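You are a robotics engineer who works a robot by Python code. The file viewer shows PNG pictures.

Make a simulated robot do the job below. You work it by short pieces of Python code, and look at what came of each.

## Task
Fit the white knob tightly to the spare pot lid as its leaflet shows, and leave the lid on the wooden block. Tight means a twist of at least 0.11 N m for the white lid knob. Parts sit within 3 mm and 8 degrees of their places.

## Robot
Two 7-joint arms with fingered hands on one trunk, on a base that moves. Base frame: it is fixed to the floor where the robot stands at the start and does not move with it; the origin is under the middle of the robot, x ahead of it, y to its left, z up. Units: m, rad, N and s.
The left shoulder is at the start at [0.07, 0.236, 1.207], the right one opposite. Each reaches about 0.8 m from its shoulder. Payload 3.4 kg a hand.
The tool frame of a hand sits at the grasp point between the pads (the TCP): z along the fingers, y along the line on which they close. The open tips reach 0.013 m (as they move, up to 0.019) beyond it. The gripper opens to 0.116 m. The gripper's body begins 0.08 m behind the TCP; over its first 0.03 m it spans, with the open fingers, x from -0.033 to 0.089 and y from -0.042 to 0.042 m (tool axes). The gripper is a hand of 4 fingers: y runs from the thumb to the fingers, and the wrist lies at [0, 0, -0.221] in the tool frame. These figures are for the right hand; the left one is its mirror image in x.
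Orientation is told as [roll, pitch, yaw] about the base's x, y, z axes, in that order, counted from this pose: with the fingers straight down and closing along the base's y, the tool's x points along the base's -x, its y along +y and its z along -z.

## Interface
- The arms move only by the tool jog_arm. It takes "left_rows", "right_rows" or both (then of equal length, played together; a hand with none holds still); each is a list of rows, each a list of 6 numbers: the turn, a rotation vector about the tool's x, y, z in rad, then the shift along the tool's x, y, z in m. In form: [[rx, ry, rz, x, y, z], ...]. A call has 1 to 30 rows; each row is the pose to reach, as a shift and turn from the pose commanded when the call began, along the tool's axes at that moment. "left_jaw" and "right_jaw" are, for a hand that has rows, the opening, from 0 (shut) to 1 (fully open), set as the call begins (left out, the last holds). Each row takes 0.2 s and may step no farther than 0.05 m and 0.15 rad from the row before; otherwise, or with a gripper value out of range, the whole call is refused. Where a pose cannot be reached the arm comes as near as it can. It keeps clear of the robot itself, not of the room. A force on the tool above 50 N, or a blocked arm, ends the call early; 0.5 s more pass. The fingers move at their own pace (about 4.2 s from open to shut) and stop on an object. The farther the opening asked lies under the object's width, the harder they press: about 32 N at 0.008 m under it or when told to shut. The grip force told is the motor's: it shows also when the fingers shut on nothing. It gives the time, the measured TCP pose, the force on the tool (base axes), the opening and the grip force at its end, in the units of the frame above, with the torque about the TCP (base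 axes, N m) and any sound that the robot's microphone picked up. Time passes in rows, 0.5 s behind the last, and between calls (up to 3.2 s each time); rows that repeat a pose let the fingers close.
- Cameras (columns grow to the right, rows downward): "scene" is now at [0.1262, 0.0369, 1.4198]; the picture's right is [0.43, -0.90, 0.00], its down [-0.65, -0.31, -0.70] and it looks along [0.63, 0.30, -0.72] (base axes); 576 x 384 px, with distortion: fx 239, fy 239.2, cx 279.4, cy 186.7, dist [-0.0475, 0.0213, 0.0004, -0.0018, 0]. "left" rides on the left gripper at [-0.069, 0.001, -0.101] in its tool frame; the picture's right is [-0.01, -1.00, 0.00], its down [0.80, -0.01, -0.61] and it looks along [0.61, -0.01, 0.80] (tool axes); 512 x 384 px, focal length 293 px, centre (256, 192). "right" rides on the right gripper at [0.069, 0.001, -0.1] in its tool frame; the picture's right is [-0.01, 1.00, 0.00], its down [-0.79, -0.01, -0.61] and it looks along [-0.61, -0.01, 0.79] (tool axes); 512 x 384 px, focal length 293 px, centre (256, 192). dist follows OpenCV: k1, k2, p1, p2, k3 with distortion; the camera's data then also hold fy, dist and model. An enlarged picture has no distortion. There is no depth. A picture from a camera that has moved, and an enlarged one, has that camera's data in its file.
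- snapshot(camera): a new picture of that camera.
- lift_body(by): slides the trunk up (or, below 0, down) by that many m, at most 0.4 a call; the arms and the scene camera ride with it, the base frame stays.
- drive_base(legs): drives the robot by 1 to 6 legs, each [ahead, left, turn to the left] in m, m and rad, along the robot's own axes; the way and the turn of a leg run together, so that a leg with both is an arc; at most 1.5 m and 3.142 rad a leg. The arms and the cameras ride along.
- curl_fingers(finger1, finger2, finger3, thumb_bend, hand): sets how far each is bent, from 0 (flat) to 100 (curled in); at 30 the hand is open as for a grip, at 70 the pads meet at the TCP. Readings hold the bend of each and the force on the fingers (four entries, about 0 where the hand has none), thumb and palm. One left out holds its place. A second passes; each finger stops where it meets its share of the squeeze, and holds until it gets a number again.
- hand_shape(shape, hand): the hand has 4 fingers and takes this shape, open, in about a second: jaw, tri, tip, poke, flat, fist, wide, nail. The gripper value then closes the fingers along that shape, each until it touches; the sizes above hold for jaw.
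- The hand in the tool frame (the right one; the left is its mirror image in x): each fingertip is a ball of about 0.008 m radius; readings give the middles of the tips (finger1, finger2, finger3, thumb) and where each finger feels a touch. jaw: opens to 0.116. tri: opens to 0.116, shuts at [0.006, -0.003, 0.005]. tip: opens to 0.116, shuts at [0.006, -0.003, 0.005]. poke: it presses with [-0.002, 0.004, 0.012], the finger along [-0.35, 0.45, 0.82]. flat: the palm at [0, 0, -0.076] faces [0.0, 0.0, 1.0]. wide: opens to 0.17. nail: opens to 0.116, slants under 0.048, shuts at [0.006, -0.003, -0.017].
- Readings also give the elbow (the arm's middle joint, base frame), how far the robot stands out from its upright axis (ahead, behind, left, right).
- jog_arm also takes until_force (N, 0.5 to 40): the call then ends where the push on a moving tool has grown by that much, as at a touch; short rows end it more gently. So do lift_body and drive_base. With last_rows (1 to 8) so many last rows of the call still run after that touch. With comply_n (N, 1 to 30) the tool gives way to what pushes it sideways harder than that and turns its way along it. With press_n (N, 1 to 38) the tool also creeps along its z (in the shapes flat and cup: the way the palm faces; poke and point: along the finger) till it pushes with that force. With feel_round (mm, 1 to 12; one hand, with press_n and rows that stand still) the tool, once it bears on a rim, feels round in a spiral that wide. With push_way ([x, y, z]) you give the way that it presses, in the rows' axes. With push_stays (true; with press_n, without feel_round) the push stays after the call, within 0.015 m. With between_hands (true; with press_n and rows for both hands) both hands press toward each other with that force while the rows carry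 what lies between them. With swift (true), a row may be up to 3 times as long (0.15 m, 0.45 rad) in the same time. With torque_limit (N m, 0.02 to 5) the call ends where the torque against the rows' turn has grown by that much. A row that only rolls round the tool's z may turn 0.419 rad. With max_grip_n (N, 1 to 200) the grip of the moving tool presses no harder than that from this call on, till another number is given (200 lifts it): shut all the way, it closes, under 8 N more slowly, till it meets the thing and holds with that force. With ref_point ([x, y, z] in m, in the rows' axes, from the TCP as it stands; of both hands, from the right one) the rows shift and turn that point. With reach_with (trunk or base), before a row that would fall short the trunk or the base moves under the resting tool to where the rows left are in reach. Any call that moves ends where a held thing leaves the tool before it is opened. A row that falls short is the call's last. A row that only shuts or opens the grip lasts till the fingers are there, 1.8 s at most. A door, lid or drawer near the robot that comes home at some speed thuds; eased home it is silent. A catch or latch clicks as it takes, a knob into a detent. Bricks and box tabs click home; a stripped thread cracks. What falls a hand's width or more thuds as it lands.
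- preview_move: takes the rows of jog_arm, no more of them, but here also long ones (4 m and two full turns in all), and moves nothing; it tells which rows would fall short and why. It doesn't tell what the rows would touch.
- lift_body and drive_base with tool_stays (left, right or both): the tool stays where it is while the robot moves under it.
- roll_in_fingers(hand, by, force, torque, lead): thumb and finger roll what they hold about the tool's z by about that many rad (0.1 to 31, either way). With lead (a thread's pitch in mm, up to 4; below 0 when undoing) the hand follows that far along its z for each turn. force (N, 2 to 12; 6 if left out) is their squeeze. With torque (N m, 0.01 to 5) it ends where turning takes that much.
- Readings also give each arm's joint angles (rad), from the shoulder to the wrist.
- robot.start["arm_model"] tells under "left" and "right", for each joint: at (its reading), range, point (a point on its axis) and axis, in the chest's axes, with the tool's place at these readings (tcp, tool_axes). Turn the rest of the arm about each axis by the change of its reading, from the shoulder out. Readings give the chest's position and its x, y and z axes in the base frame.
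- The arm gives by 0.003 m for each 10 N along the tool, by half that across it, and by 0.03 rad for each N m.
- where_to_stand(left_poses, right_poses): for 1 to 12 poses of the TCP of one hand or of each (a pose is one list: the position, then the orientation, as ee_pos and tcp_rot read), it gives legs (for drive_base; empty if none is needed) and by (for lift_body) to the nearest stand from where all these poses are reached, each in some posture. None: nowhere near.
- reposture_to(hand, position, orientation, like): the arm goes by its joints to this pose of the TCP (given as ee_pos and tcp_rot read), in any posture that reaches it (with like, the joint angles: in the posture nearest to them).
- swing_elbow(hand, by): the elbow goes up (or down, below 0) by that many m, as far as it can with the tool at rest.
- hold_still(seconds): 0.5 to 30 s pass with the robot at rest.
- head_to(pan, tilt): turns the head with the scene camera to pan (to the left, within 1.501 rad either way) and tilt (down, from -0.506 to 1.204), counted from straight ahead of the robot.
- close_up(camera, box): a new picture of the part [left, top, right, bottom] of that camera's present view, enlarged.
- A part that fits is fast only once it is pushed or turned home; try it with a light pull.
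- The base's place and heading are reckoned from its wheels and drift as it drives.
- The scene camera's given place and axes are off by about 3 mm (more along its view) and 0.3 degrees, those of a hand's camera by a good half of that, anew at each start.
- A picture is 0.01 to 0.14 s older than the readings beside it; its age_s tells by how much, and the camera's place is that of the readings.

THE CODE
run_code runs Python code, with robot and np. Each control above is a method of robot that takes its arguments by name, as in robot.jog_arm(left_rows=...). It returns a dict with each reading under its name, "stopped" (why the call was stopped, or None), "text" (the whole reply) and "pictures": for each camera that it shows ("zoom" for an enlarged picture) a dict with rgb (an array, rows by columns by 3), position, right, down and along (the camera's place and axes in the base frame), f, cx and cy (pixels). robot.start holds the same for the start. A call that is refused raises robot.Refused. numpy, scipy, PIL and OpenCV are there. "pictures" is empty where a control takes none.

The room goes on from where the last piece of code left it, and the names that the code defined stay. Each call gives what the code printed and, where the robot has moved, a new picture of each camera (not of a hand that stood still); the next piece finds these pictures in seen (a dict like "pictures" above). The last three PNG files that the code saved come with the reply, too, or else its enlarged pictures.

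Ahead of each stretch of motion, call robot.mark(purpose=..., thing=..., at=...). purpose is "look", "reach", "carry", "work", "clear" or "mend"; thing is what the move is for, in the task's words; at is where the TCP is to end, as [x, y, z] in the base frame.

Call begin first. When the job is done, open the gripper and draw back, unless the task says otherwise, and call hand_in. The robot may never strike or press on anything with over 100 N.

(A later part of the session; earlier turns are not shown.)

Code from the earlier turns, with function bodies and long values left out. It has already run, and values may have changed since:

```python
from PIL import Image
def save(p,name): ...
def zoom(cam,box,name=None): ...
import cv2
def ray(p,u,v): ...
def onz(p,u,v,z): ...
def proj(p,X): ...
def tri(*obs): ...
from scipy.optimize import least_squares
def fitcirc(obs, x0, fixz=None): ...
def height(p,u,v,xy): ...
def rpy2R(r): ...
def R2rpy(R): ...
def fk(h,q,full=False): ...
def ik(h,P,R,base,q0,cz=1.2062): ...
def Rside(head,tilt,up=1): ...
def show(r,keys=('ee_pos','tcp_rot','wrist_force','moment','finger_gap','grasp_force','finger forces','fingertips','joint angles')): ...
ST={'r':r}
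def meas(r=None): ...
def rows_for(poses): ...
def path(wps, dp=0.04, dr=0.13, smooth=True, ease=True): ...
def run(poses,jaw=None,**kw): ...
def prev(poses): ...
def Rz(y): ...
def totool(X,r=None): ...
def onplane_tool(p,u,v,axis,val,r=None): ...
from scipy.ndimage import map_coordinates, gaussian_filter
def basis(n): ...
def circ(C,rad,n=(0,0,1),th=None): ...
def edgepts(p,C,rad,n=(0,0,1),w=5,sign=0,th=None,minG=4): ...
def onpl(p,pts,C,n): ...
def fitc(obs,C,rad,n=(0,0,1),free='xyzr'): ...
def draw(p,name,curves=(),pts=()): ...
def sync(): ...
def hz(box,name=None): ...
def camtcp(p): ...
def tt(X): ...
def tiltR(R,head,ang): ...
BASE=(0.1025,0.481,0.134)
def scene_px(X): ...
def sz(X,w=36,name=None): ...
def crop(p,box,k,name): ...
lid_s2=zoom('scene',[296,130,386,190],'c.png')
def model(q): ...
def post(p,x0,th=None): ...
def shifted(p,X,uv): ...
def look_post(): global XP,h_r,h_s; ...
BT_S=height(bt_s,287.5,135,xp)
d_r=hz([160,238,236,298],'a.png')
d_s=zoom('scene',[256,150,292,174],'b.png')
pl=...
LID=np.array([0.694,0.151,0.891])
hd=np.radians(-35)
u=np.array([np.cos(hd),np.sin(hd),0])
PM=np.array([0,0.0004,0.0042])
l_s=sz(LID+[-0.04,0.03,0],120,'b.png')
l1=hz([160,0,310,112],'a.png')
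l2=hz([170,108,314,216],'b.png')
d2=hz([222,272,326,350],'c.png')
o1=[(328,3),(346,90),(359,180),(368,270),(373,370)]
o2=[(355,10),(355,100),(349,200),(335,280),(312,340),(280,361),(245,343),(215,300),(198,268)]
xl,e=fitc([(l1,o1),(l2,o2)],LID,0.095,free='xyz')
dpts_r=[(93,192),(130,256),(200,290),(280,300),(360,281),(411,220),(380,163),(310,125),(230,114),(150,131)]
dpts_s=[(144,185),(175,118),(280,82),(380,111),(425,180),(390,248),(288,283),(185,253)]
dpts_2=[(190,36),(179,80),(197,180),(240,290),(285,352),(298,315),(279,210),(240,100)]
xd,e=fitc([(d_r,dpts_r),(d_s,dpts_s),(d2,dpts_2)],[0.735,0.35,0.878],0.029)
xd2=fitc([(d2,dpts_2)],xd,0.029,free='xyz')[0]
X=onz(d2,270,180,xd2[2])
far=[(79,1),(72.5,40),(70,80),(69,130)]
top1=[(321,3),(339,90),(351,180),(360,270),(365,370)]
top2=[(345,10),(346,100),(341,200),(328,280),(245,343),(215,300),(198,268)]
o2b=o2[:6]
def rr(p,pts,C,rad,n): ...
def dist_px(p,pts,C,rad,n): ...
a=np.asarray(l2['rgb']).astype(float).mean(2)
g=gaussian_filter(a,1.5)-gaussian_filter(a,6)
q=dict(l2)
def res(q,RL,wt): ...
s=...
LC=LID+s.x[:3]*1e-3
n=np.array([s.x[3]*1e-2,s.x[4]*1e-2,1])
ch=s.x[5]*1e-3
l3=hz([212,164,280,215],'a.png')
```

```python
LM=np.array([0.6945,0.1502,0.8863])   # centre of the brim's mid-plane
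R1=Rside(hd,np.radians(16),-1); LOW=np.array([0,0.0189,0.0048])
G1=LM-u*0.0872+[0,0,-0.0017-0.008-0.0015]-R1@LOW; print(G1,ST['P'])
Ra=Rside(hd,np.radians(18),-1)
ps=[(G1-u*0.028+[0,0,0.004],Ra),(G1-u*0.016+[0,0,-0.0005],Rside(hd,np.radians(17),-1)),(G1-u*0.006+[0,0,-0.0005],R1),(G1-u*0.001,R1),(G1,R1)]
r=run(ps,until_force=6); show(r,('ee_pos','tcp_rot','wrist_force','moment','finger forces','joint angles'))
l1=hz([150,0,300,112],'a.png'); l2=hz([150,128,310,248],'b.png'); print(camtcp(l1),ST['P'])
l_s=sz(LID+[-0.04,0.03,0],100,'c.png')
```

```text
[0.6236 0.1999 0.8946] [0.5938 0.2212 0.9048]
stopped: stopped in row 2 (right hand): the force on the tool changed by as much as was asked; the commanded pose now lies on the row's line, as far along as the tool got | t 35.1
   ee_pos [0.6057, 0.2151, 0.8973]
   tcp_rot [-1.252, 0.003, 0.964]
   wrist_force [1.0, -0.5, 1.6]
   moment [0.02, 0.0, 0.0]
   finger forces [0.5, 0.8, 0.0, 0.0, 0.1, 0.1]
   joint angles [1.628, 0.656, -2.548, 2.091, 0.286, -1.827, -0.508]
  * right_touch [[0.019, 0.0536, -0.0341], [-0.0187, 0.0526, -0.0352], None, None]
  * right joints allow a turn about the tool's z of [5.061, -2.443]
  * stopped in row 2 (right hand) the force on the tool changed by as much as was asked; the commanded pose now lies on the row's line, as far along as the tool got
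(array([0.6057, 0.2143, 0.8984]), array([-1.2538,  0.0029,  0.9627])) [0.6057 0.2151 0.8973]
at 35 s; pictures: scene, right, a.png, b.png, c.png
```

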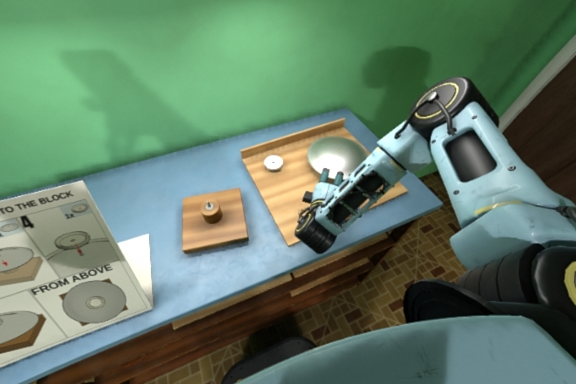

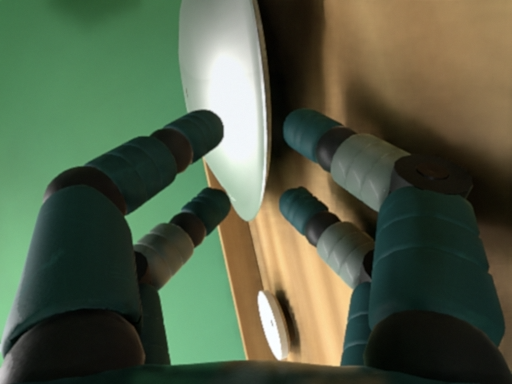

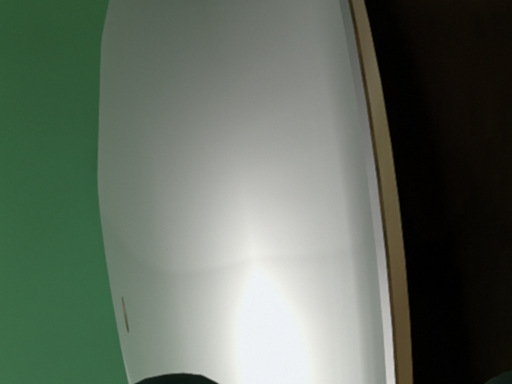

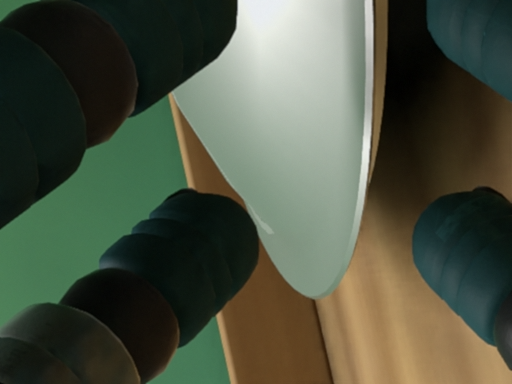

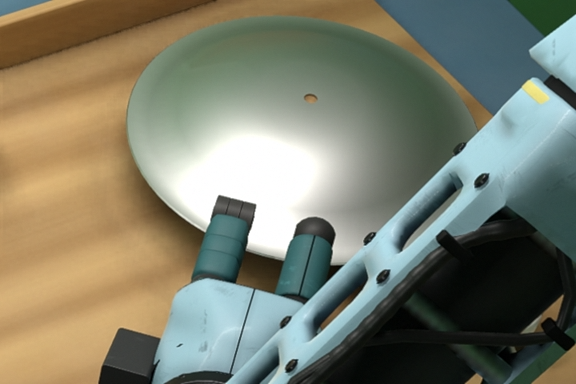

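```python
def fit_lid(outer,top,hole=None,C0=None,RL=0.0955,wt=3,n0=(0,0,1),extra=None,pr=True,wpos=0):
    C0=np.array(C0); a,b,n0=basis(n0)
    def un(q):
        n=n0+a*q[3]*1e-2+b*q[4]*1e-2; return C0+q[:3]*1e-3,n/np.linalg.norm(n)
    def res(q):
        C,n=un(q); o=[q[3:5]*wt,q[:3]*wpos]
        for p,pts in outer: o.append(dist_px(p,pts,C+n*0.001,RL,n))
        for p,pts in top: o.append(dist_px(p,pts,C+n*0.00183,RL-0.00083,n))
        for p,uv in (hole or []): o.append(3*(proj(p,C+n*0.025)-uv))
        if extra: o.append(extra(C,n))
        return np.concatenate(o)
    s=least_squares(res,[.1]*5); C,n=un(s.x)
    if pr: print('lid',C,n,'rms',np.sqrt(np.mean(s.fun**2)).round(2))
    return C,n
C,n=fit_lid([(l1,[(349,2),(368,100),(382,200),(391,300),(395,380)]),(l2,[(373,10),(372,120),(364,205),(345,273),(316,299)])],
        [(l1,[(341,2),(359,100),(373,200),(381,300),(385,380)]),(l2,[(363,10),(364,120),(356,205),(290,281),(270,256)])],[(l1,(125.5,314))],LM)
X=onz(l1,391,300,C[2]+0.001);print('side',height(l1,407,300,X)-X)
xl,e=fitc([(l_s,[(127,118),(150,65),(210,27),(290,16),(370,32),(440,78),(475,125),(150,178),(200,226),(270,257),(335,265)])],LM+[0,0,0.001],0.0955,free='xyr');print(xl,e,height(l_s,310.5,98.5,xl))
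```

```text
lid [0.6961 0.1506 0.8852] [ 0.0035 -0.0039  1.    ] rms 0.99
side [ 0.0001  0.0002 -0.0021]
[0.6953 0.1495 0.8873 0.0947 0.     0.    ] 0.3096795388831959 [0.6965 0.1512 0.9121]
at 35 s; pictures: none, as the robot has not moved
```

```python
LM=np.array([0.6955,0.1507,0.8853])
R1=Rside(hd,np.radians(27),-1)
B1=LM-u*0.0868+[0,0,-0.002-0.008-0.0015]
B0=ST['P']+ST['R']@LOW; print(B0,B1,(B1-B0)@u)
ps=[]
for d,dz,a in ((0.0225,0.003,22),(0.019,0.0,26),(0.010,-0.0003,27),(0.003,0,27),(0,0,27),(0,0,27)):
    R_=Rside(hd,np.radians(a),-1); ps.append((B1-u*d+[0,0,dz]-R_@LOW,R_))
r=run(ps,until_force=6); show(r,('ee_pos','tcp_rot','wrist_force','moment','finger forces','fingertips','joint angles'))
l1=hz([150,0,300,112],'a.png'); l2=hz([150,100,350,250],'b.png'); print(camtcp(l1),ST['P'])
l_s=sz(LID+[-0.04,0.03,0],100,'c.png')
```

```text
[0.6045 0.2158 0.8778] [0.6244 0.2005 0.8738] 0.025063492308144968
stopped: None | t 37.4
   ee_pos [0.6271, 0.1973, 0.894]
   tcp_rot [-1.109, 0.0, 0.96]
   wrist_force [0.5, -0.5, 0.3]
   moment [-0.01, 0.01, 0.0]
   finger forces [0.1, 0.0, 0.0, 0.1, 0.0, 0.0]
   fingertips [[0.0191, 0.0189, 0.0041], [-0.0188, 0.0187, 0.0047], [-0.0192, -0.0189, 0.0049], [0.0193, -0.0196, 0.0045]]
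   joint angles [1.614, 0.874, -2.405, 2.08, 0.246, -1.632, -0.726]
  * right joints allow a turn about the tool's z of [4.189, -2.269]
(array([0.6264, 0.1975, 0.8939]), array([-1.1092,  0.0008,  0.961 ])) [0.6279 0.198  0.8928]
at 37 s; pictures: scene, right, a.png, b.png, c.png
```

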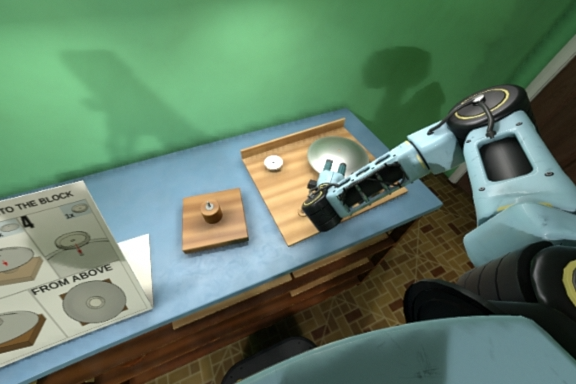

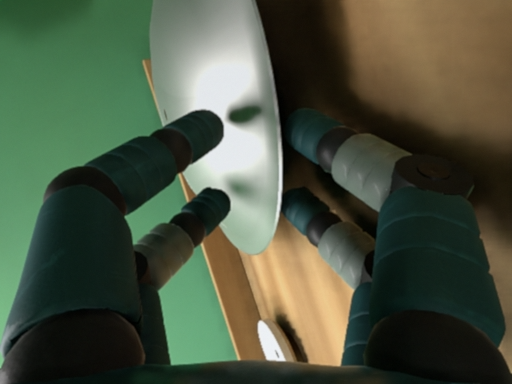

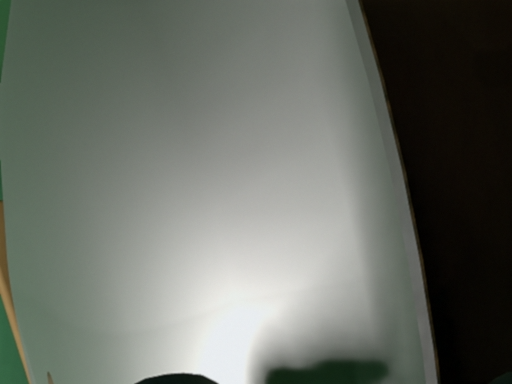

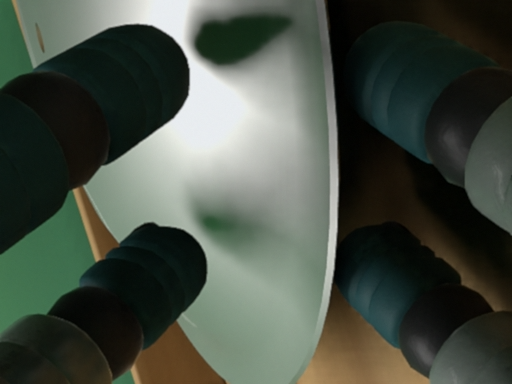

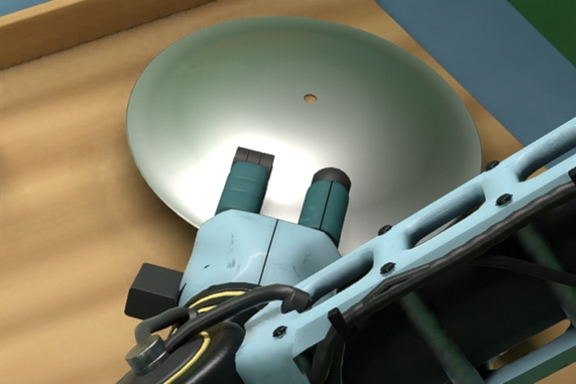

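```python
l3=hz([200,188,300,263],'a.png'); l4=hz([140,92,200,137],'b.png')
```

```text
at 37 s; pictures: a.png, b.png
```

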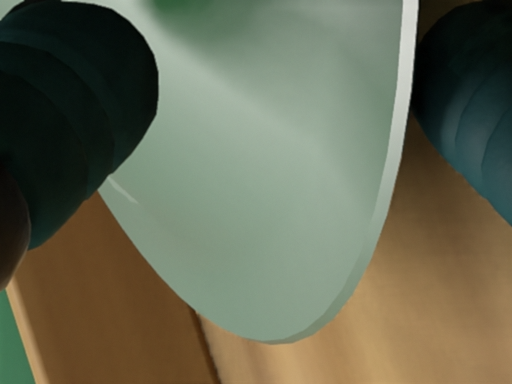

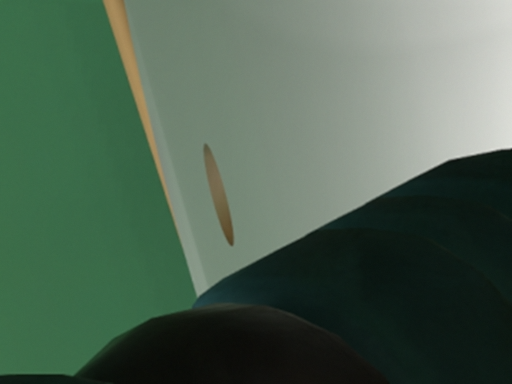

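```python
for RL in (0.094,0.095,0.096):
    C,n=fit_lid([(l1,[(357,2),(385,100),(408,200),(427,300),(436,380)]),(l2,[(324,5),(336,100),(338,200)]),(l3,[(418,5),(410,100),(390,205),(350,295),(280,344)])],
        [(l2,[(316,5),(327,100),(330,200)]),(l3,[(404,5),(396,100),(376,205),(200,314),(150,264),(105,202)])],[(l4,(219,195))],LM,RL=RL)
    for f in r['right_fingertips'][:2]:
        X=ST['P']+ST['R']@np.array(f)-C; print('  r',np.linalg.norm(X-n*(X@n)).round(4),'h',(X@n).round(4),proj(l2,X+C))
print('hole dia',np.hypot(27,101)/l4['f']*np.linalg.norm(C+n*0.025-l4['position'])*0.9)
```

```text
lid [0.6936 0.1513 0.8856] [ 0.0137 -0.0117  0.9998] rms 1.78
  r 0.0873 h -0.013 [394.3161  76.3535]
  r 0.0869 h -0.0132 [373.7819 267.7959]
lid [0.6954 0.1508 0.8854] [ 0.0119 -0.0095  0.9999] rms 1.47
  r 0.0892 h -0.0126 [394.3161  76.3535]
  r 0.0885 h -0.0127 [373.7819 267.7959]
lid [0.6973 0.1503 0.8851] [ 0.0102 -0.0073  0.9999] rms 1.18
  r 0.0911 h -0.0121 [394.3161  76.3535]
  r 0.0902 h -0.0122 [373.7819 267.7959]
hole dia 0.00711480004533504
at 37 s; pictures: none, as the robot has not moved
```

```python
def side_pose(du,dz,a,C=None,h=None):
    C=LM if C is None else C; h=hd if h is None else h
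    R_=Rside(h,np.radians(a),-1); return (C+du*np.array([np.cos(h),np.sin(h),0])+[0,0,dz]-R_@PM,R_)
r=run([side_pose(-0.0806,0.0075,24),side_pose(-0.0835,0.0105,20),side_pose(-0.0858,0.0126,17)],jaw=0.112,max_grip_n=7)
show(r,('ee_pos','wrist_force','finger_gap','finger forces'))
r=run([side_pose(-0.0872,0.014,14.5),side_pose(-0.0876,0.0148,13.5)]+[side_pose(-0.0876,0.0148,13.5)]*3,jaw=0,max_grip_n=7)
show(r)
l2=hz([150,0,350,260],'b.png'); print(camtcp(l2),ST['P'])
l_s=sz(LID+[-0.04,0.03,0],100,'c.png')
```

```text
stopped: None | t 38.6
   ee_pos [0.6204, 0.2016, 0.8994]
   wrist_force [-0.2, -0.7, -1.2]
   finger_gap 0.0141
   finger forces [0.1, 0.1, 0.0, 0.0, 0.0, 0.1]
  * right joints allow a turn about the tool's z of [5.061, -2.443]
stopped: None | t 39.8
   ee_pos [0.62, 0.2035, 0.9018]
   tcp_rot [-1.335, -0.001, 0.959]
   wrist_force [0.7, -0.1, -0.1]
   moment [0.0, -0.03, -0.01]
   finger_gap 0.0001
   grasp_force 7.0
   finger forces [6.5, 6.0, 5.8, 0.0, 6.8, 0.0]
   fingertips [[0.0183, 0.0066, 0.0037], [-0.019, 0.0061, 0.004], [-0.0189, -0.007, 0.0045], [0.0183, -0.0063, 0.0042]]
   joint angles [1.41, 0.82, -2.313, 2.023, 0.021, -1.878, -0.716]
  * left_mean force [0.05, 0.17, 0.35]
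  * right_mean force [0.37, 0.27, -0.05]
  * right_touch [[0.0188, 0.0017, 0.0042], [-0.0177, -0.0001, 0.0045], [-0.0189, -0.0007, 0.0046], [0.018, -0.0002, 0.0046]]
  * right joints allow a turn about the tool's z of [4.887, -2.443]
(array([0.6194, 0.2034, 0.9024]), array([-1.3379,  0.0001,  0.9604])) [0.6205 0.2032 0.9015]
at 40 s; pictures: scene, right, b.png, c.png
```

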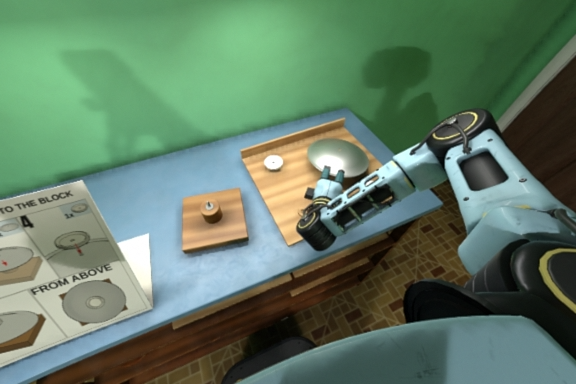

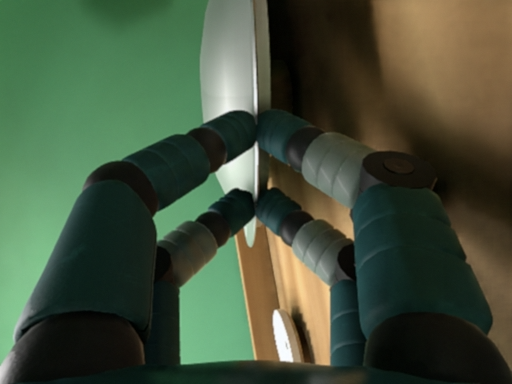

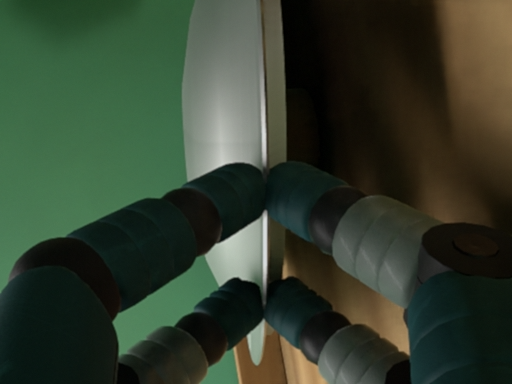

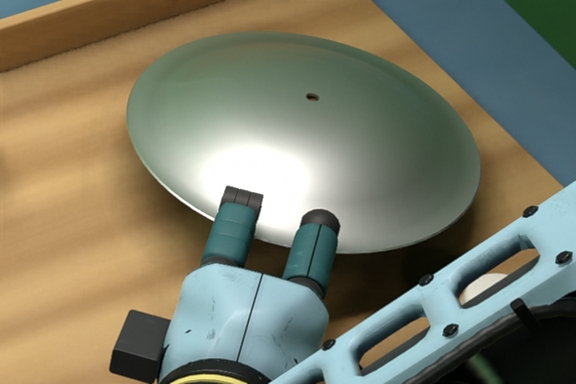

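```python
l1=hz([190,0,330,105],'a.png'); l2=hz([200,100,320,190],'b.png'); l3=hz([200,180,300,255],'c.png')
pts=[(127,115),(145,70),(200,38),(265,31),(350,44),(430,85),(481,162),(465,210),(420,240),(350,253),(270,243),(200,210),(150,165)]
xl,e=fitc([(l_s,pts)],LM+[0,0,0.004],0.095,n=(0.1,-0.07,1),free='xyrab');print(xl,e,np.degrees(np.arctan(np.hypot(xl[4],xl[5]))))
```

```text
[ 0.6965  0.1515  0.8893  0.0964  0.0826 -0.0799] 0.14661190927575007 6.555723216761161
at 40 s; pictures: a.png, b.png, c.png
```

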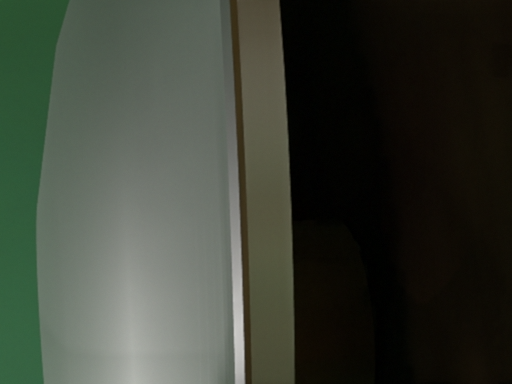

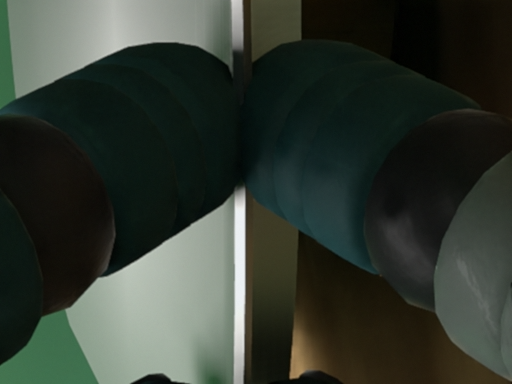

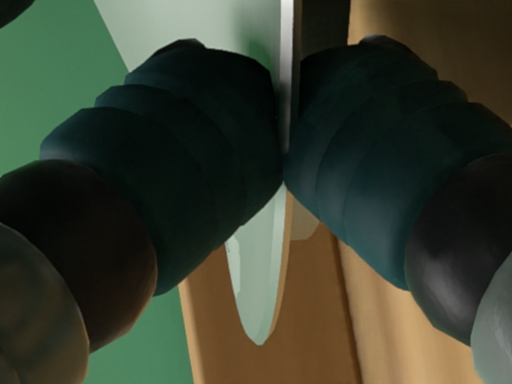

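```python
def bright(p,name,g=0.55):
    a=np.asarray(p['rgb']).astype(float)/255; Image.fromarray((255*a**g).astype(np.uint8)).save(name)
m1=hz([226,106,290,158]); bright(m1,'a.png')
m2=hz([226,180,290,232]); bright(m2,'b.png')
m3=sz(ST['P'],40); bright(m3,'c.png',0.8)
```

```text
at 40 s; pictures: a.png, b.png, c.png
```

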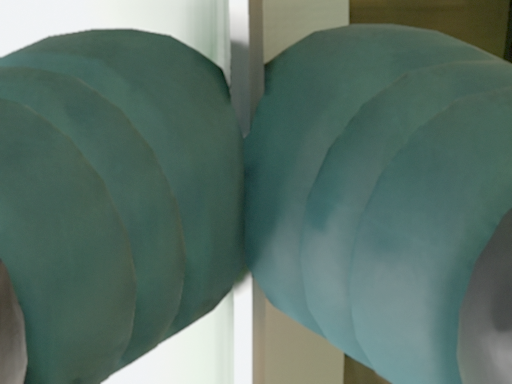

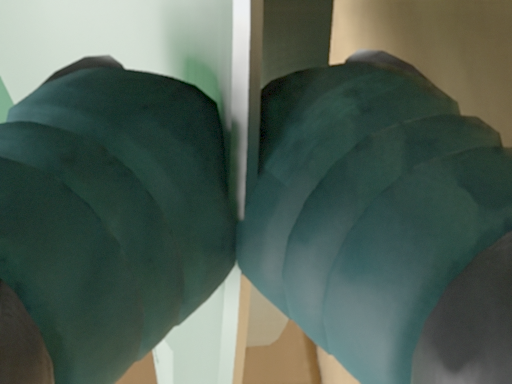

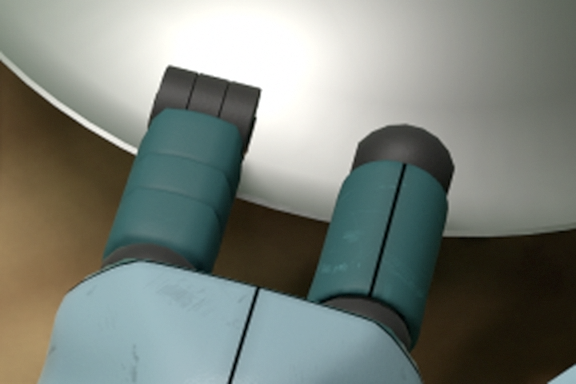

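```python
x=np.array([0.6967,0.1508,0.886,0.096,0,0])
x,e=fitc([(lid_s2,pl)],x,0.096,free='xyr')
pts=edgepts(lid_s2,x,x[3],w=3,minG=3); x,e=fitc([(lid_s2,pts)],x,x[3],free='xyrab');print('before',x,e,len(pts))
RS=x[3]; xb=x.copy()
x=xl.copy()
for w in (4,2):
    pts=edgepts(l_s,x,x[3],n=(x[4],x[5],1),w=w,minG=3); x,e=fitc([(l_s,pts)],x,RS,n=(x[4],x[5],1),free='xyzab')
print('now',x,e,tt(x),np.degrees(np.arctan(np.hypot(x[4],x[5]))))
def tray(p,u_,v_):
    o,d=ray(p,u_,v_); return tt(o),ST['R'].T@d
for nm,p,uv,xx in (('far overlap',m2,(238,247),-0.019),('near overlap',m1,(245,208),0.0185),('near top',m1,(244,142),0.0185)):
    o,d=tray(p,*uv);print(nm,o+d*(xx-o[0])/d[0])
for RL in (0.095,0.096,0.097):
    C,n=fit_lid([(l1,[(230,2),(239,190),(245,380)]),(l2,[(243,10),(246,290),(244,380)]),(l3,[(294,10),(281,260),(260,345)])],[(l3,[(226,250),(236,300),(247,335)])],None,LM+[0,0,0.003],RL=RL,n0=(0.095,-0.075,1),wt=2,extra=lambda C,n:[tt(C)[0]*1e4])
    Ct=tt(C);print(Ct,'ball inside edge',RL-np.hypot(0.019,Ct[2]-0.0042),'tilt',np.degrees(np.arccos(n[2])))
    o,d=tray(l3,305,239); v=Ct-o; print('skirt r',abs(v[0]*d[2]-v[2]*d[0])/np.hypot(d[0],d[2]))
```

```text
before [ 0.6989  0.1499  0.886   0.0964 -0.0053  0.0056] 0.15962898578672272 104
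now [ 0.6949  0.1529  0.8909  0.0964  0.0873 -0.086 ] 0.02993551515467541 [-0.0015 -0.0107  0.0898] 6.984477038008195
far overlap [-0.019  -0.0001 -0.0011]
near overlap [0.0185 0.0006 0.0019]
near top [0.0185 0.0006 0.0099]
lid [0.6932 0.1523 0.8892] [ 0.0883 -0.0883  0.9922] rms 0.78
[ 0.     -0.0088  0.0892] ball inside edge 0.007876781837835495 tilt 7.172597463090652
skirt r 0.08241216545368472
lid [0.6943 0.1515 0.8891] [ 0.0883 -0.0878  0.9922] rms 0.76
[ 0.     -0.009   0.0906] ball inside edge 0.007571732508636728 tilt 7.152084169395395
skirt r 0.08334252283004281
lid [0.6954 0.1508 0.8889] [ 0.0883 -0.0873  0.9923] rms 0.74
[ 0.     -0.0091  0.0919] ball inside edge 0.007264813667693243 tilt 7.131979109884157
skirt r 0.084273558277077
at 40 s; pictures: none, as the robot has not moved
```

```python
robot.mark(purpose='carry',thing='spare pot lid',at=[0.586,0.458,0.895])
r=run([side_pose(-0.0876,0.0152,13),side_pose(-0.0878,0.019,11),side_pose(-0.088,0.025,8),side_pose(-0.088,0.031,5),side_pose(-0.088,0.035,3),side_pose(-0.088,0.035,3)],jaw=0,max_grip_n=18)
show(r)
l2=hz([130,0,390,280],'b.png'); print(camtcp(l2),ST['P'])
l_s=sz(LID+[-0.03,0.02,0.015],100,'c.png')
```

```text
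stopped: None | t 41.3
   ee_pos [0.6185, 0.2036, 0.9212]
   tcp_rot [-1.515, -0.002, 0.958]
   wrist_force [0.0, 0.2, -0.5]
   moment [0.08, 0.11, 0.01]
   finger_gap 0.0001
   grasp_force 17.7
   finger forces [17.0, 16.3, 15.3, 0.0, 16.9, 0.1]
   fingertips [[0.0196, 0.0066, 0.0036], [-0.019, 0.0061, 0.004], [-0.0189, -0.0057, 0.0031], [0.0188, -0.0052, 0.0038]]
   joint angles [1.176, 0.862, -2.1, 1.969, -0.271, -1.997, -0.866]
  * right_touch [[0.0179, 0.0019, 0.0059], [-0.0172, 0.0032, 0.0074], [-0.0191, -0.0011, 0.004], [0.0187, -0.0003, 0.0042]]
  * right joints allow a turn about the tool's z of [4.363, -2.094]
(array([0.6186, 0.205 , 0.9207]), array([-1.5156, -0.0034,  0.9602])) [0.62   0.2036 0.9209]
at 41 s; pictures: scene, right, b.png, c.png
```

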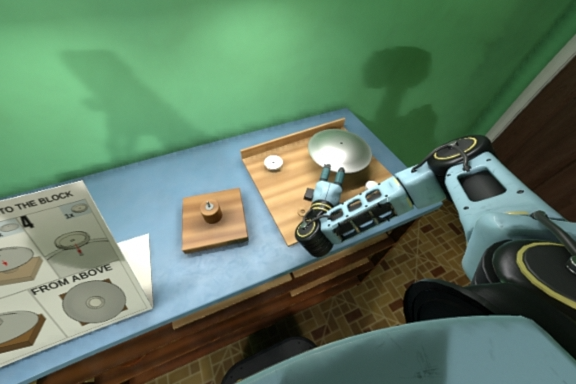

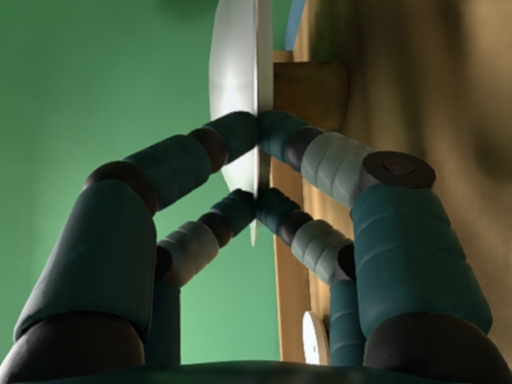

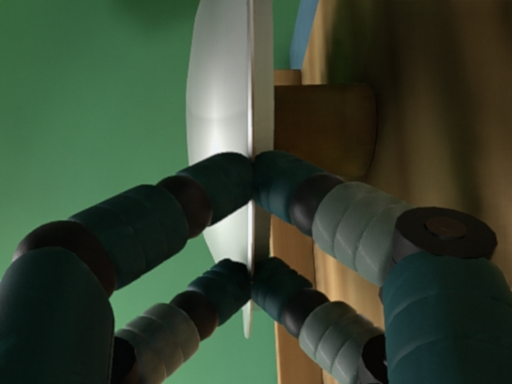

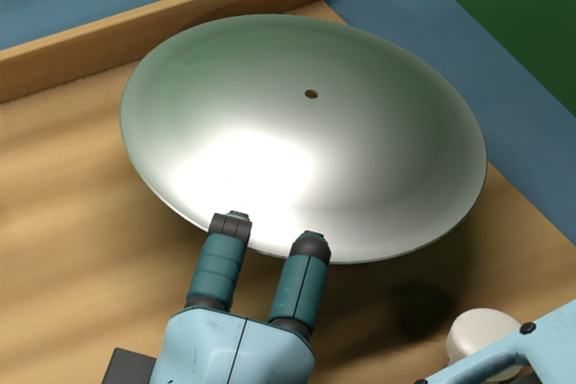

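```python
LT=np.array([0,-0.003,0.090])
def lid_pose(C,h,a):
    R_=Rside(np.radians(h),np.radians(a),-1); return (np.array(C)-R_@LT,R_)
c0=ST['P']+ST['R']@LT
wps=[lid_pose(c0+[0,0.002,0.02],-33,4),lid_pose([0.705,0.23,0.953],-8,5),lid_pose([0.695,0.35,0.958],25,5),lid_pose([0.655,0.46,0.958],57,5),lid_pose([0.588,0.549,0.955],85,5)]
ps=path(wps,dp=0.03,dr=0.115); print(len(ps))
q=np.array(r['right_joint angles'])
for P_,R_ in ps[::3]+ps[-1:]:
    q,e,el=ik('right',P_,R_,BASE,q); print(P_,q,round(e,3),el,P_-0.221*R_[:,2])
prev(ps)
```

```text
20
[0.6186 0.203  0.9388] [ 1.2269  0.9129 -2.1092  2.0583 -0.2819 -1.986  -0.914 ] 0.0 [0.4023 0.0775 1.1293] [0.4344 0.3242 0.9535]
[0.6165 0.2328 0.9541] [ 1.3366  1.0839 -2.2573  2.2279 -0.5379 -1.7092 -0.9717] 0.0 [0.3751 0.0435 1.1541] [0.403  0.2866 0.9724]
[0.6149 0.2711 0.9599] [ 1.4285  1.2394 -2.3636  2.2745 -0.8051 -1.3315 -0.9576] 0.0 [0.3428 0.0182 1.1704] [0.3958 0.2497 0.9792]
[0.6134 0.3126 0.9629] [ 1.5155  1.3348 -2.4068  2.2255 -1.0941 -0.9343 -0.8065] 0.0 [0.3216 0.0059 1.18  ] [0.4143 0.2186 0.9821]
[0.6088 0.3573 0.9629] [ 1.6255  1.2889 -2.461   2.1019 -1.5137 -0.6876 -0.4141] 0.0 [0.3341 0.0113 1.1887] [0.453  0.2017 0.9821]
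[0.599 0.405 0.962] [ 1.7406  1.0793 -2.5656  1.9284 -1.9475 -0.7251  0.0717] 0.0 [0.3807 0.0417 1.2065] [0.5047 0.2061 0.9813]
[0.5823 0.4533 0.9601] [ 1.7307  0.8433 -2.5656  1.7421 -2.2078 -0.8741  0.37  ] 0.0 [0.425  0.0879 1.2133] [0.5543 0.2349 0.9794]
[0.5802 0.4594 0.9599] [ 1.7275  0.8098 -2.5656  1.7144 -2.2312 -0.8989  0.3995] 0.0 [0.4304 0.0953 1.2137] [0.561  0.2401 0.9791]
every row is in reach
right fingertips at the last pose, as now bent (base frame): [[0.599, 0.461, 0.954], [0.561, 0.464, 0.953], [0.561, 0.464, 0.965], [0.599, 0.462, 0.964]]
at 41 s; pictures: scene
```

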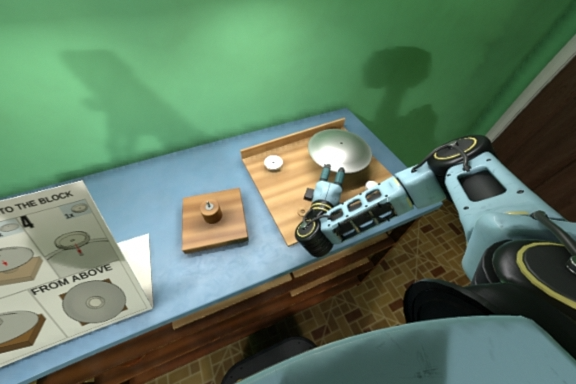

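```python
r=run(ps); show(r); print(r['right_elbow'],r['chest position'])
l2=hz([170,0,390,165],'a.png'); print(camtcp(l2),ST['P'])
l3=hz([200,180,300,255],'b.png')
l_s=sz([0.588,0.549,0.96],130,'c.png')
```

```text
stopped: None | t 45.7
   ee_pos [0.58, 0.4588, 0.9601]
   tcp_rot [-1.481, 0.005, 3.053]
   wrist_force [0.5, 0.2, -1.4]
   moment [-0.11, 0.03, 0.0]
   finger_gap 0.0001
   grasp_force 17.5
   finger forces [16.2, 16.8, 15.9, 0.0, 16.0, 0.1]
   fingertips [[0.0196, 0.0066, 0.0036], [-0.019, 0.0061, 0.004], [-0.0189, -0.0057, 0.0031], [0.0188, -0.0052, 0.0038]]
   joint angles [1.553, 0.949, -2.302, 1.714, -2.487, -0.794, 0.539]
  * right_touch [[0.0174, 0.0021, 0.007], [-0.0164, 0.0028, 0.0081], [-0.0188, -0.0013, 0.0039], [0.018, 0.0002, 0.0034]]
  * right joints allow a turn about the tool's z of [2.618, -3.665]
[0.4057, 0.0743, 1.1883] [0.1049, 0.4816, 1.2095]
(array([0.5778, 0.4597, 0.9591]), array([-1.4802,  0.0037,  3.0521])) [0.5802 0.4594 0.9599]
at 46 s; pictures: scene, right, a.png, b.png, c.png
```

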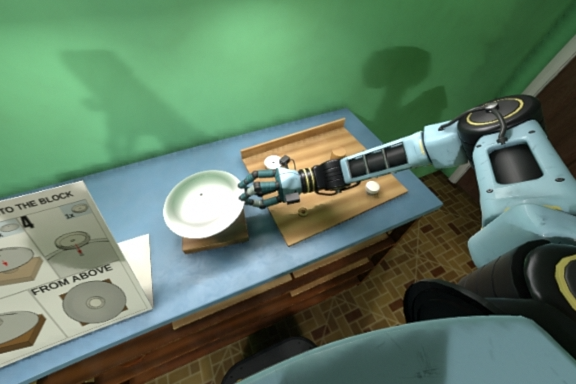

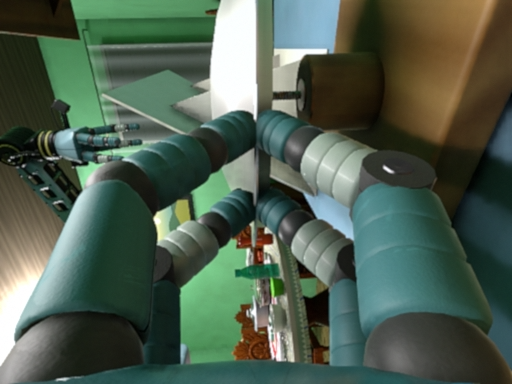

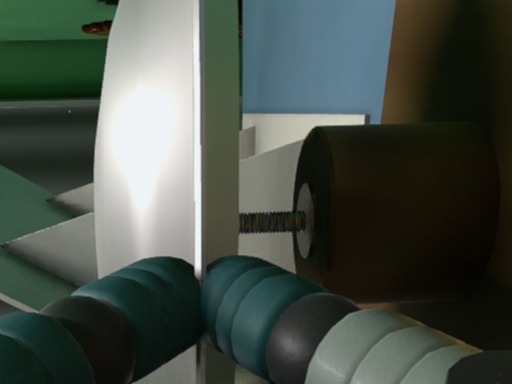

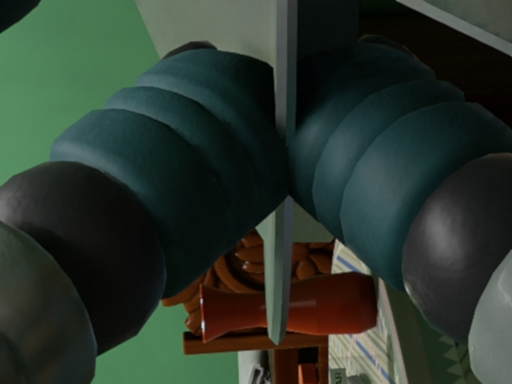

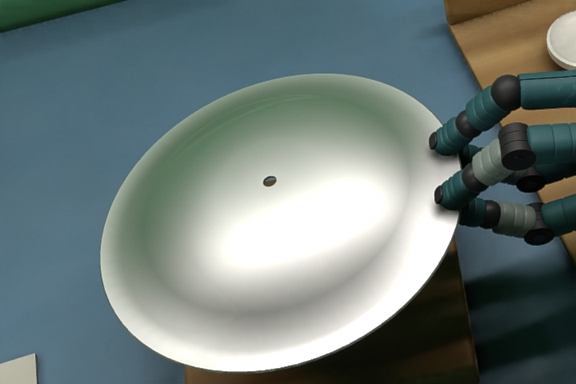

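```python
def blob(p,uv,rad=22,dark=True):
    a=gaussian_filter(np.asarray(p['rgb']).astype(float).mean(2),0.7); u0,v0=int(uv[0]),int(uv[1]); w=a[v0-rad:v0+rad+1,u0-rad:u0+rad+1]
    bg=np.median(np.r_[w[0],w[-1],w[:,0],w[:,-1]]); m=(w<bg*0.8).astype(np.uint8)
    cs,_=cv2.findContours(m,cv2.RETR_EXTERNAL,cv2.CHAIN_APPROX_NONE); c=max(cs,key=cv2.contourArea); el=cv2.fitEllipse(cv2.convexHull(c))
    return np.array(el[0])+[u0-rad,v0-rad],el[1]
DREF=onz(d_s,*blob(d_s,(284,190),35)[0],0.875); print(DREF)
def reg():
    p=sz(DREF,36); uv,_=blob(p,proj(p,DREF),40); q=shifted(p,DREF,uv); return q['position']-p['position']
def szr(X,w,name=None):
    p=dict(sz(X,w,name)); p['position']=p['position']+reg(); return p
print('reg',reg())
l_s=szr([0.588,0.549,0.96],130)
x,e=fitc([(l_s,[(100,255),(125,180),(200,110),(325,73),(400,90),(445,255),(380,325),(300,361),(230,371),(150,350),(110,305)])],[0.588,0.549,0.955],0.096,n=(0,0.05,1),free='xyzab')
for w in (3,2):
    pts=edgepts(l_s,x,x[3],n=(x[4],x[5],1),w=w,minG=3); x,e=fitc([(l_s,pts)],x,0.096,n=(x[4],x[5],1),free='xyzab')
nl=np.array([x[4],x[5],1]);nl/=np.linalg.norm(nl); print(x,e,tt(x))
ho=szr(x[:3]+nl*0.024,30,'a.png'); uv,ax=blob(ho,proj(ho,x[:3]+nl*0.024),55); print(uv,np.array(ax)/ho['f']*np.linalg.norm(x[:3]+nl*0.024-ho['position']))
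print('hole',x[:3]+nl*0.024,onz(ho,*uv,x[2]+0.024),'bolt tip',BT_S)
pb=hz([262,45,396,145],'b.png')
```

```text
[0.7345 0.3498 0.875 ]
reg [-0.0001  0.0001 -0.0001]
[0.583  0.5551 0.9549 0.096  0.0165 0.0595] 0.05858813232561033 [-0.0056 -0.0034  0.0956]
[291.426  201.3713] [0.0058 0.0079]
hole [0.5834 0.5565 0.9788] [0.5823 0.5562 0.9789] bolt tip [0.5902 0.5505 0.9365]
at 46 s; pictures: a.png, b.png
```

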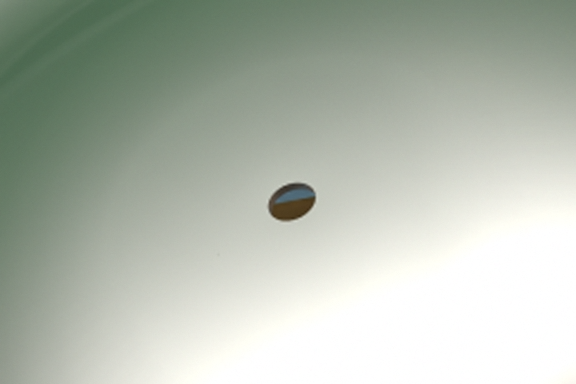

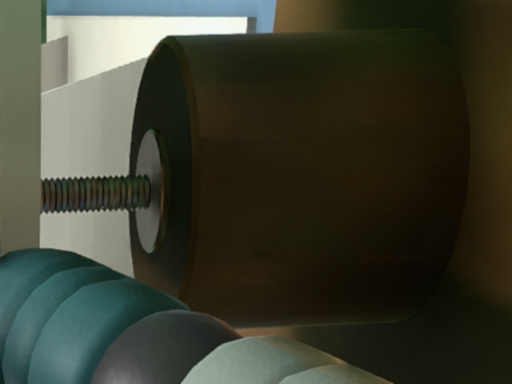

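```python
xw,e=fitc([(pb,[(150,130),(138,160),(137,225),(148,253),(158,230),(161,190),(159,150)])],[0.588,0.549,0.918],0.01,free='xyz');print('washer',xw,e)
# distance from the post's two outline lines
o,d1=ray(pb,300,32);o,d2=ray(pb,300,327)
a1,a2=np.arctan2(d1[1],d1[0]),np.arctan2(d2[1],d2[0]); D=0.0248/np.sin(abs(a1-a2)/2); pc=o[:2]+D*np.array([np.cos((a1+a2)/2),np.sin((a1+a2)/2)]);print('post',pc,D)
WH=height(pb,148.5,192,pc);print('washer top',WH)
l1=hz([190,0,330,105],'a.png')
C,n=fit_lid([(l2,[(200,5),(201,130),(201,250)]),(l3,[(287,10),(284,260),(277,343)])],[(l3,[(264,250),(266,300)])],None,[0.588,0.549,0.955],RL=0.096,n0=(0,0.05,1),wt=1,extra=lambda C,n:[tt(C)[0]*1e4]);print(tt(C))
HT=C+n*0.025; print('hole top',HT,'over washer',HT[2]-WH[2],'offset by hand cam',WH[:2]-HT[:2])
WS=BT_S-[0,0,0.0204]
HS=onz(ho,*uv,WS[2]+HT[2]-WH[2]);print('offset by scene',BT_S-HS)
```

```text
washer [0.6423 0.3444 0.9678 0.01   0.     0.    ] 1.791300441311705e-10
post [0.5887 0.5535] 0.20580359381765195
washer top [0.5886 0.5534 0.9208]
lid [0.5881 0.5499 0.9533] [0.0208 0.0565 0.9982] rms 0.67
[ 0.     -0.0014  0.0911]
hole top [0.5886 0.5514 0.9783] over washer 0.05749091623610714 offset by hand cam [-0.      0.0021]
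offset by scene [ 0.0035 -0.0067 -0.0371]
at 46 s; pictures: a.png
```

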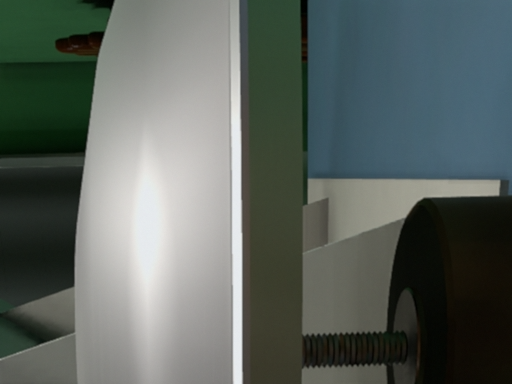

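```python
P0=ST['P'].copy(); Rc=ST['R']; dd=np.array([0.003,-0.0062,-0.031])
r=run([(P0+dd*[a,a,b],Rc) for a,b in ((0.5,0.25),(0.85,0.55),(1,0.8),(1,0.95),(1,1),(1,1))],until_force=3); show(r,('ee_pos','wrist_force','moment','finger forces','joint angles'))
def look_lid():
    global ho,pb,l_s
    ho=szr(BT_S,24,'a.png'); uv,ax=blob(ho,proj(ho,BT_S),90)
    print('hole px',uv,ax,'tip px',proj(ho,BT_S),'offset if level with tip',BT_S-onz(ho,*uv,BT_S[2]))
    pb=hz([228,45,362,145],'b.png'); return uv
uv=look_lid()
```

```text
stopped: None | t 47.5
   ee_pos [0.5836, 0.4531, 0.9283]
   wrist_force [1.1, 0.3, -0.5]
   moment [-0.12, 0.0, 0.01]
   finger forces [16.3, 16.7, 15.8, 0.0, 15.9, 0.0]
   joint angles [1.461, 0.899, -2.29, 1.607, -2.473, -0.855, 0.499]
  * right_touch [[0.017, 0.0034, 0.0064], [-0.0164, 0.0032, 0.0081], [-0.0189, -0.001, 0.0036], [0.0177, 0.0003, 0.0035]]
  * right joints allow a turn about the tool's z of [2.618, -3.665]
hole px [269.5503 168.2328] (36.016029357910156, 48.484703063964844) tip px [283.7276 191.239 ] offset if level with tip [-0.0052 -0.0019  0.    ]
at 48 s; pictures: scene, right, a.png, b.png
```

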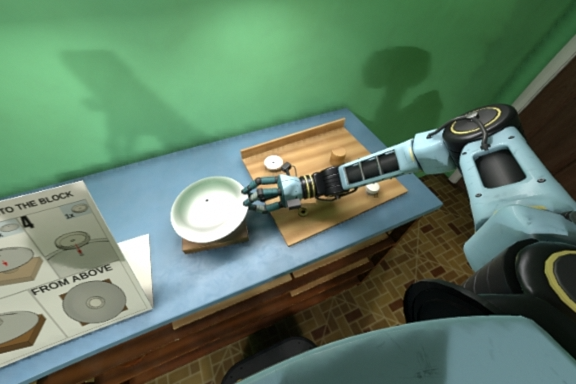

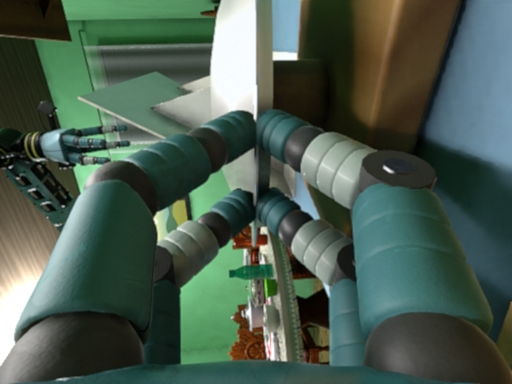

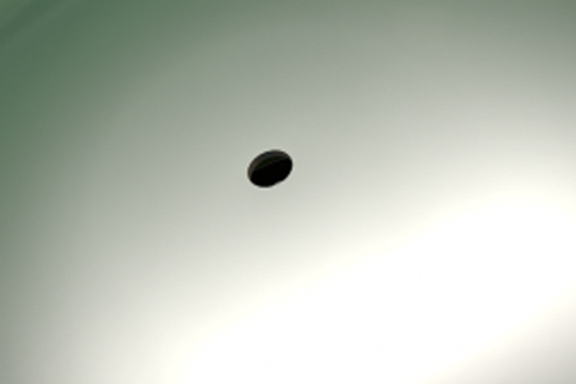

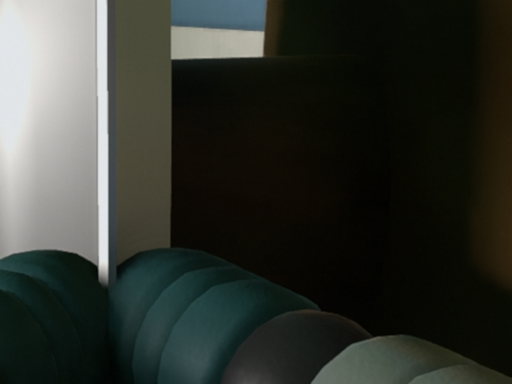

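```python
crop(ho,(230,138,320,208),8,'c.png')
print(ray(ho,*uv)[1], BT_S-onz(ho,*uv,BT_S[2]+0.006))
P0=ST['P'].copy(); dd=np.array([-0.0007,-0.0009,-0.0035])
r=run([(P0+dd*[a,a,b],Rc) for a,b in ((1,0.5),(1,1),(1,1))],until_force=3); show(r,('ee_pos','wrist_force','moment','finger forces','joint angles'))
uv=look_lid(); crop(ho,(230,145,320,215),8,'b.png')
```

```text
[ 0.6048  0.1357 -0.7847] [-0.0006 -0.0008 -0.006 ]
stopped: None | t 48.3
   ee_pos [0.5818, 0.4523, 0.9257]
   wrist_force [-0.3, 0.0, -0.4]
   moment [-0.13, 0.0, -0.03]
   finger forces [16.3, 17.0, 16.1, 0.0, 15.9, 0.0]
   joint angles [1.45, 0.897, -2.29, 1.597, -2.471, -0.862, 0.494]
  * right_touch [[0.0166, 0.003, 0.0066], [-0.0167, 0.0028, 0.0077], [-0.0189, -0.0001, 0.0037], [0.0192, -0.0015, 0.0038]]
  * right joints allow a turn about the tool's z of [2.618, -3.665]
hole px [284.5933 183.7487] (35.72565460205078, 47.850189208984375) tip px [283.8278 191.5226] offset if level with tip [-0.0014  0.0003  0.    ]
at 48 s; pictures: scene, right, c.png, a.png, b.png
```

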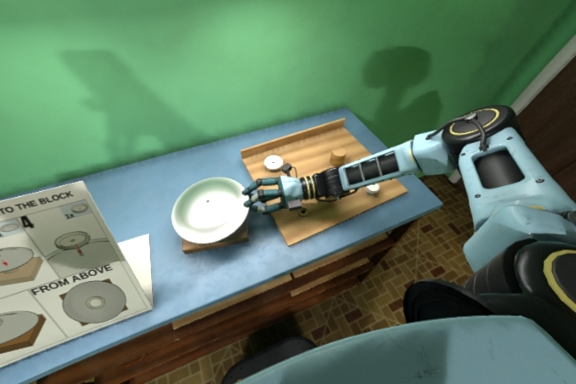

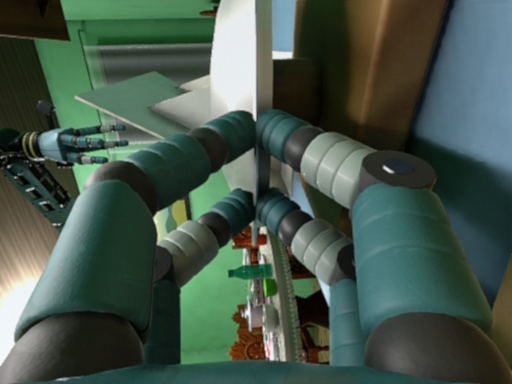

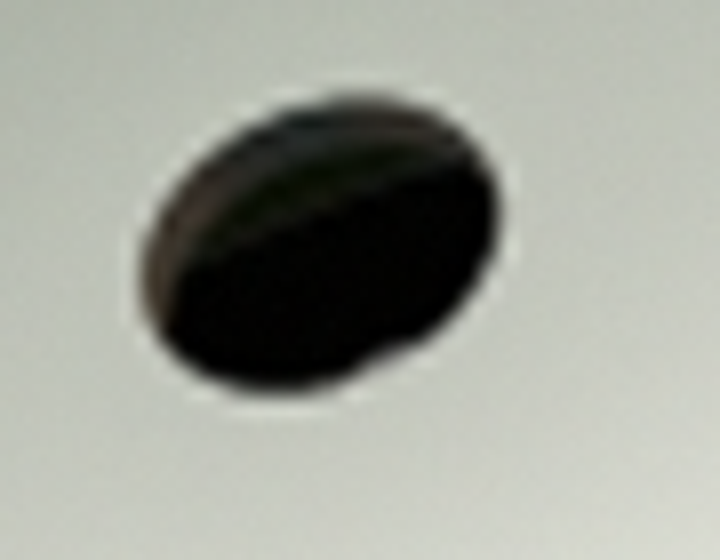

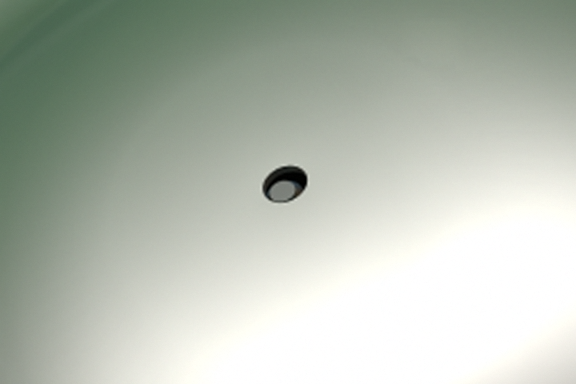

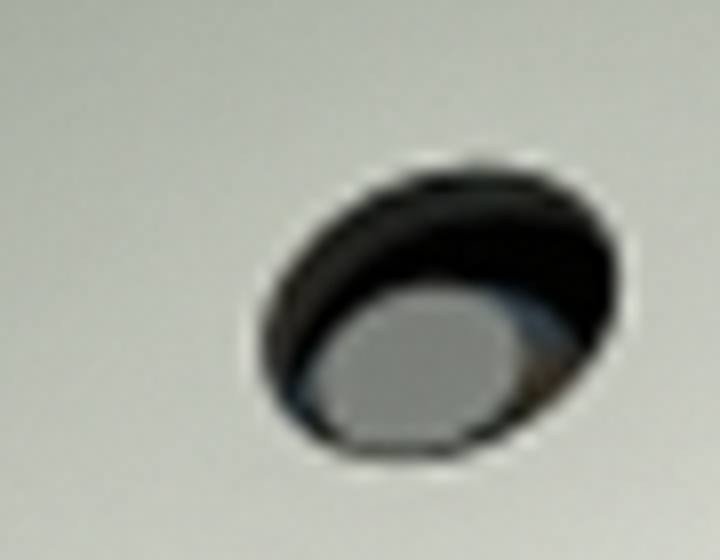

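```python
P0=ST['P'].copy(); dd=np.array([0.0002,0.0008,-0.007])
r=run([(P0+dd*[a,a,b],Rc) for a,b in ((1,0.1),(1,0.3),(1,0.6),(1,1))],until_force=3); show(r,('ee_pos','wrist_force','moment','finger forces','joint angles'))
ho=szr(BT_S,24,'a.png'); crop(ho,(230,150,340,240),6,'b.png')
```

```text
stopped: None | t 49.5
   ee_pos [0.5801, 0.4524, 0.9172]
   wrist_force [0.3, 0.9, -2.2]
   moment [-0.18, 0.0, 0.02]
   finger forces [16.3, 16.9, 16.0, 0.1, 15.8, 0.0]
   joint angles [1.426, 0.883, -2.285, 1.576, -2.466, -0.873, 0.482]
  * right_touch [[0.0164, 0.0024, 0.0072], [-0.0166, 0.0032, 0.0084], [-0.0188, -0.0008, 0.0035], [0.0187, -0.0001, 0.0041]]
  * right joints allow a turn about the tool's z of [2.618, -3.665]
at 50 s; pictures: scene, right, a.png, b.png
```

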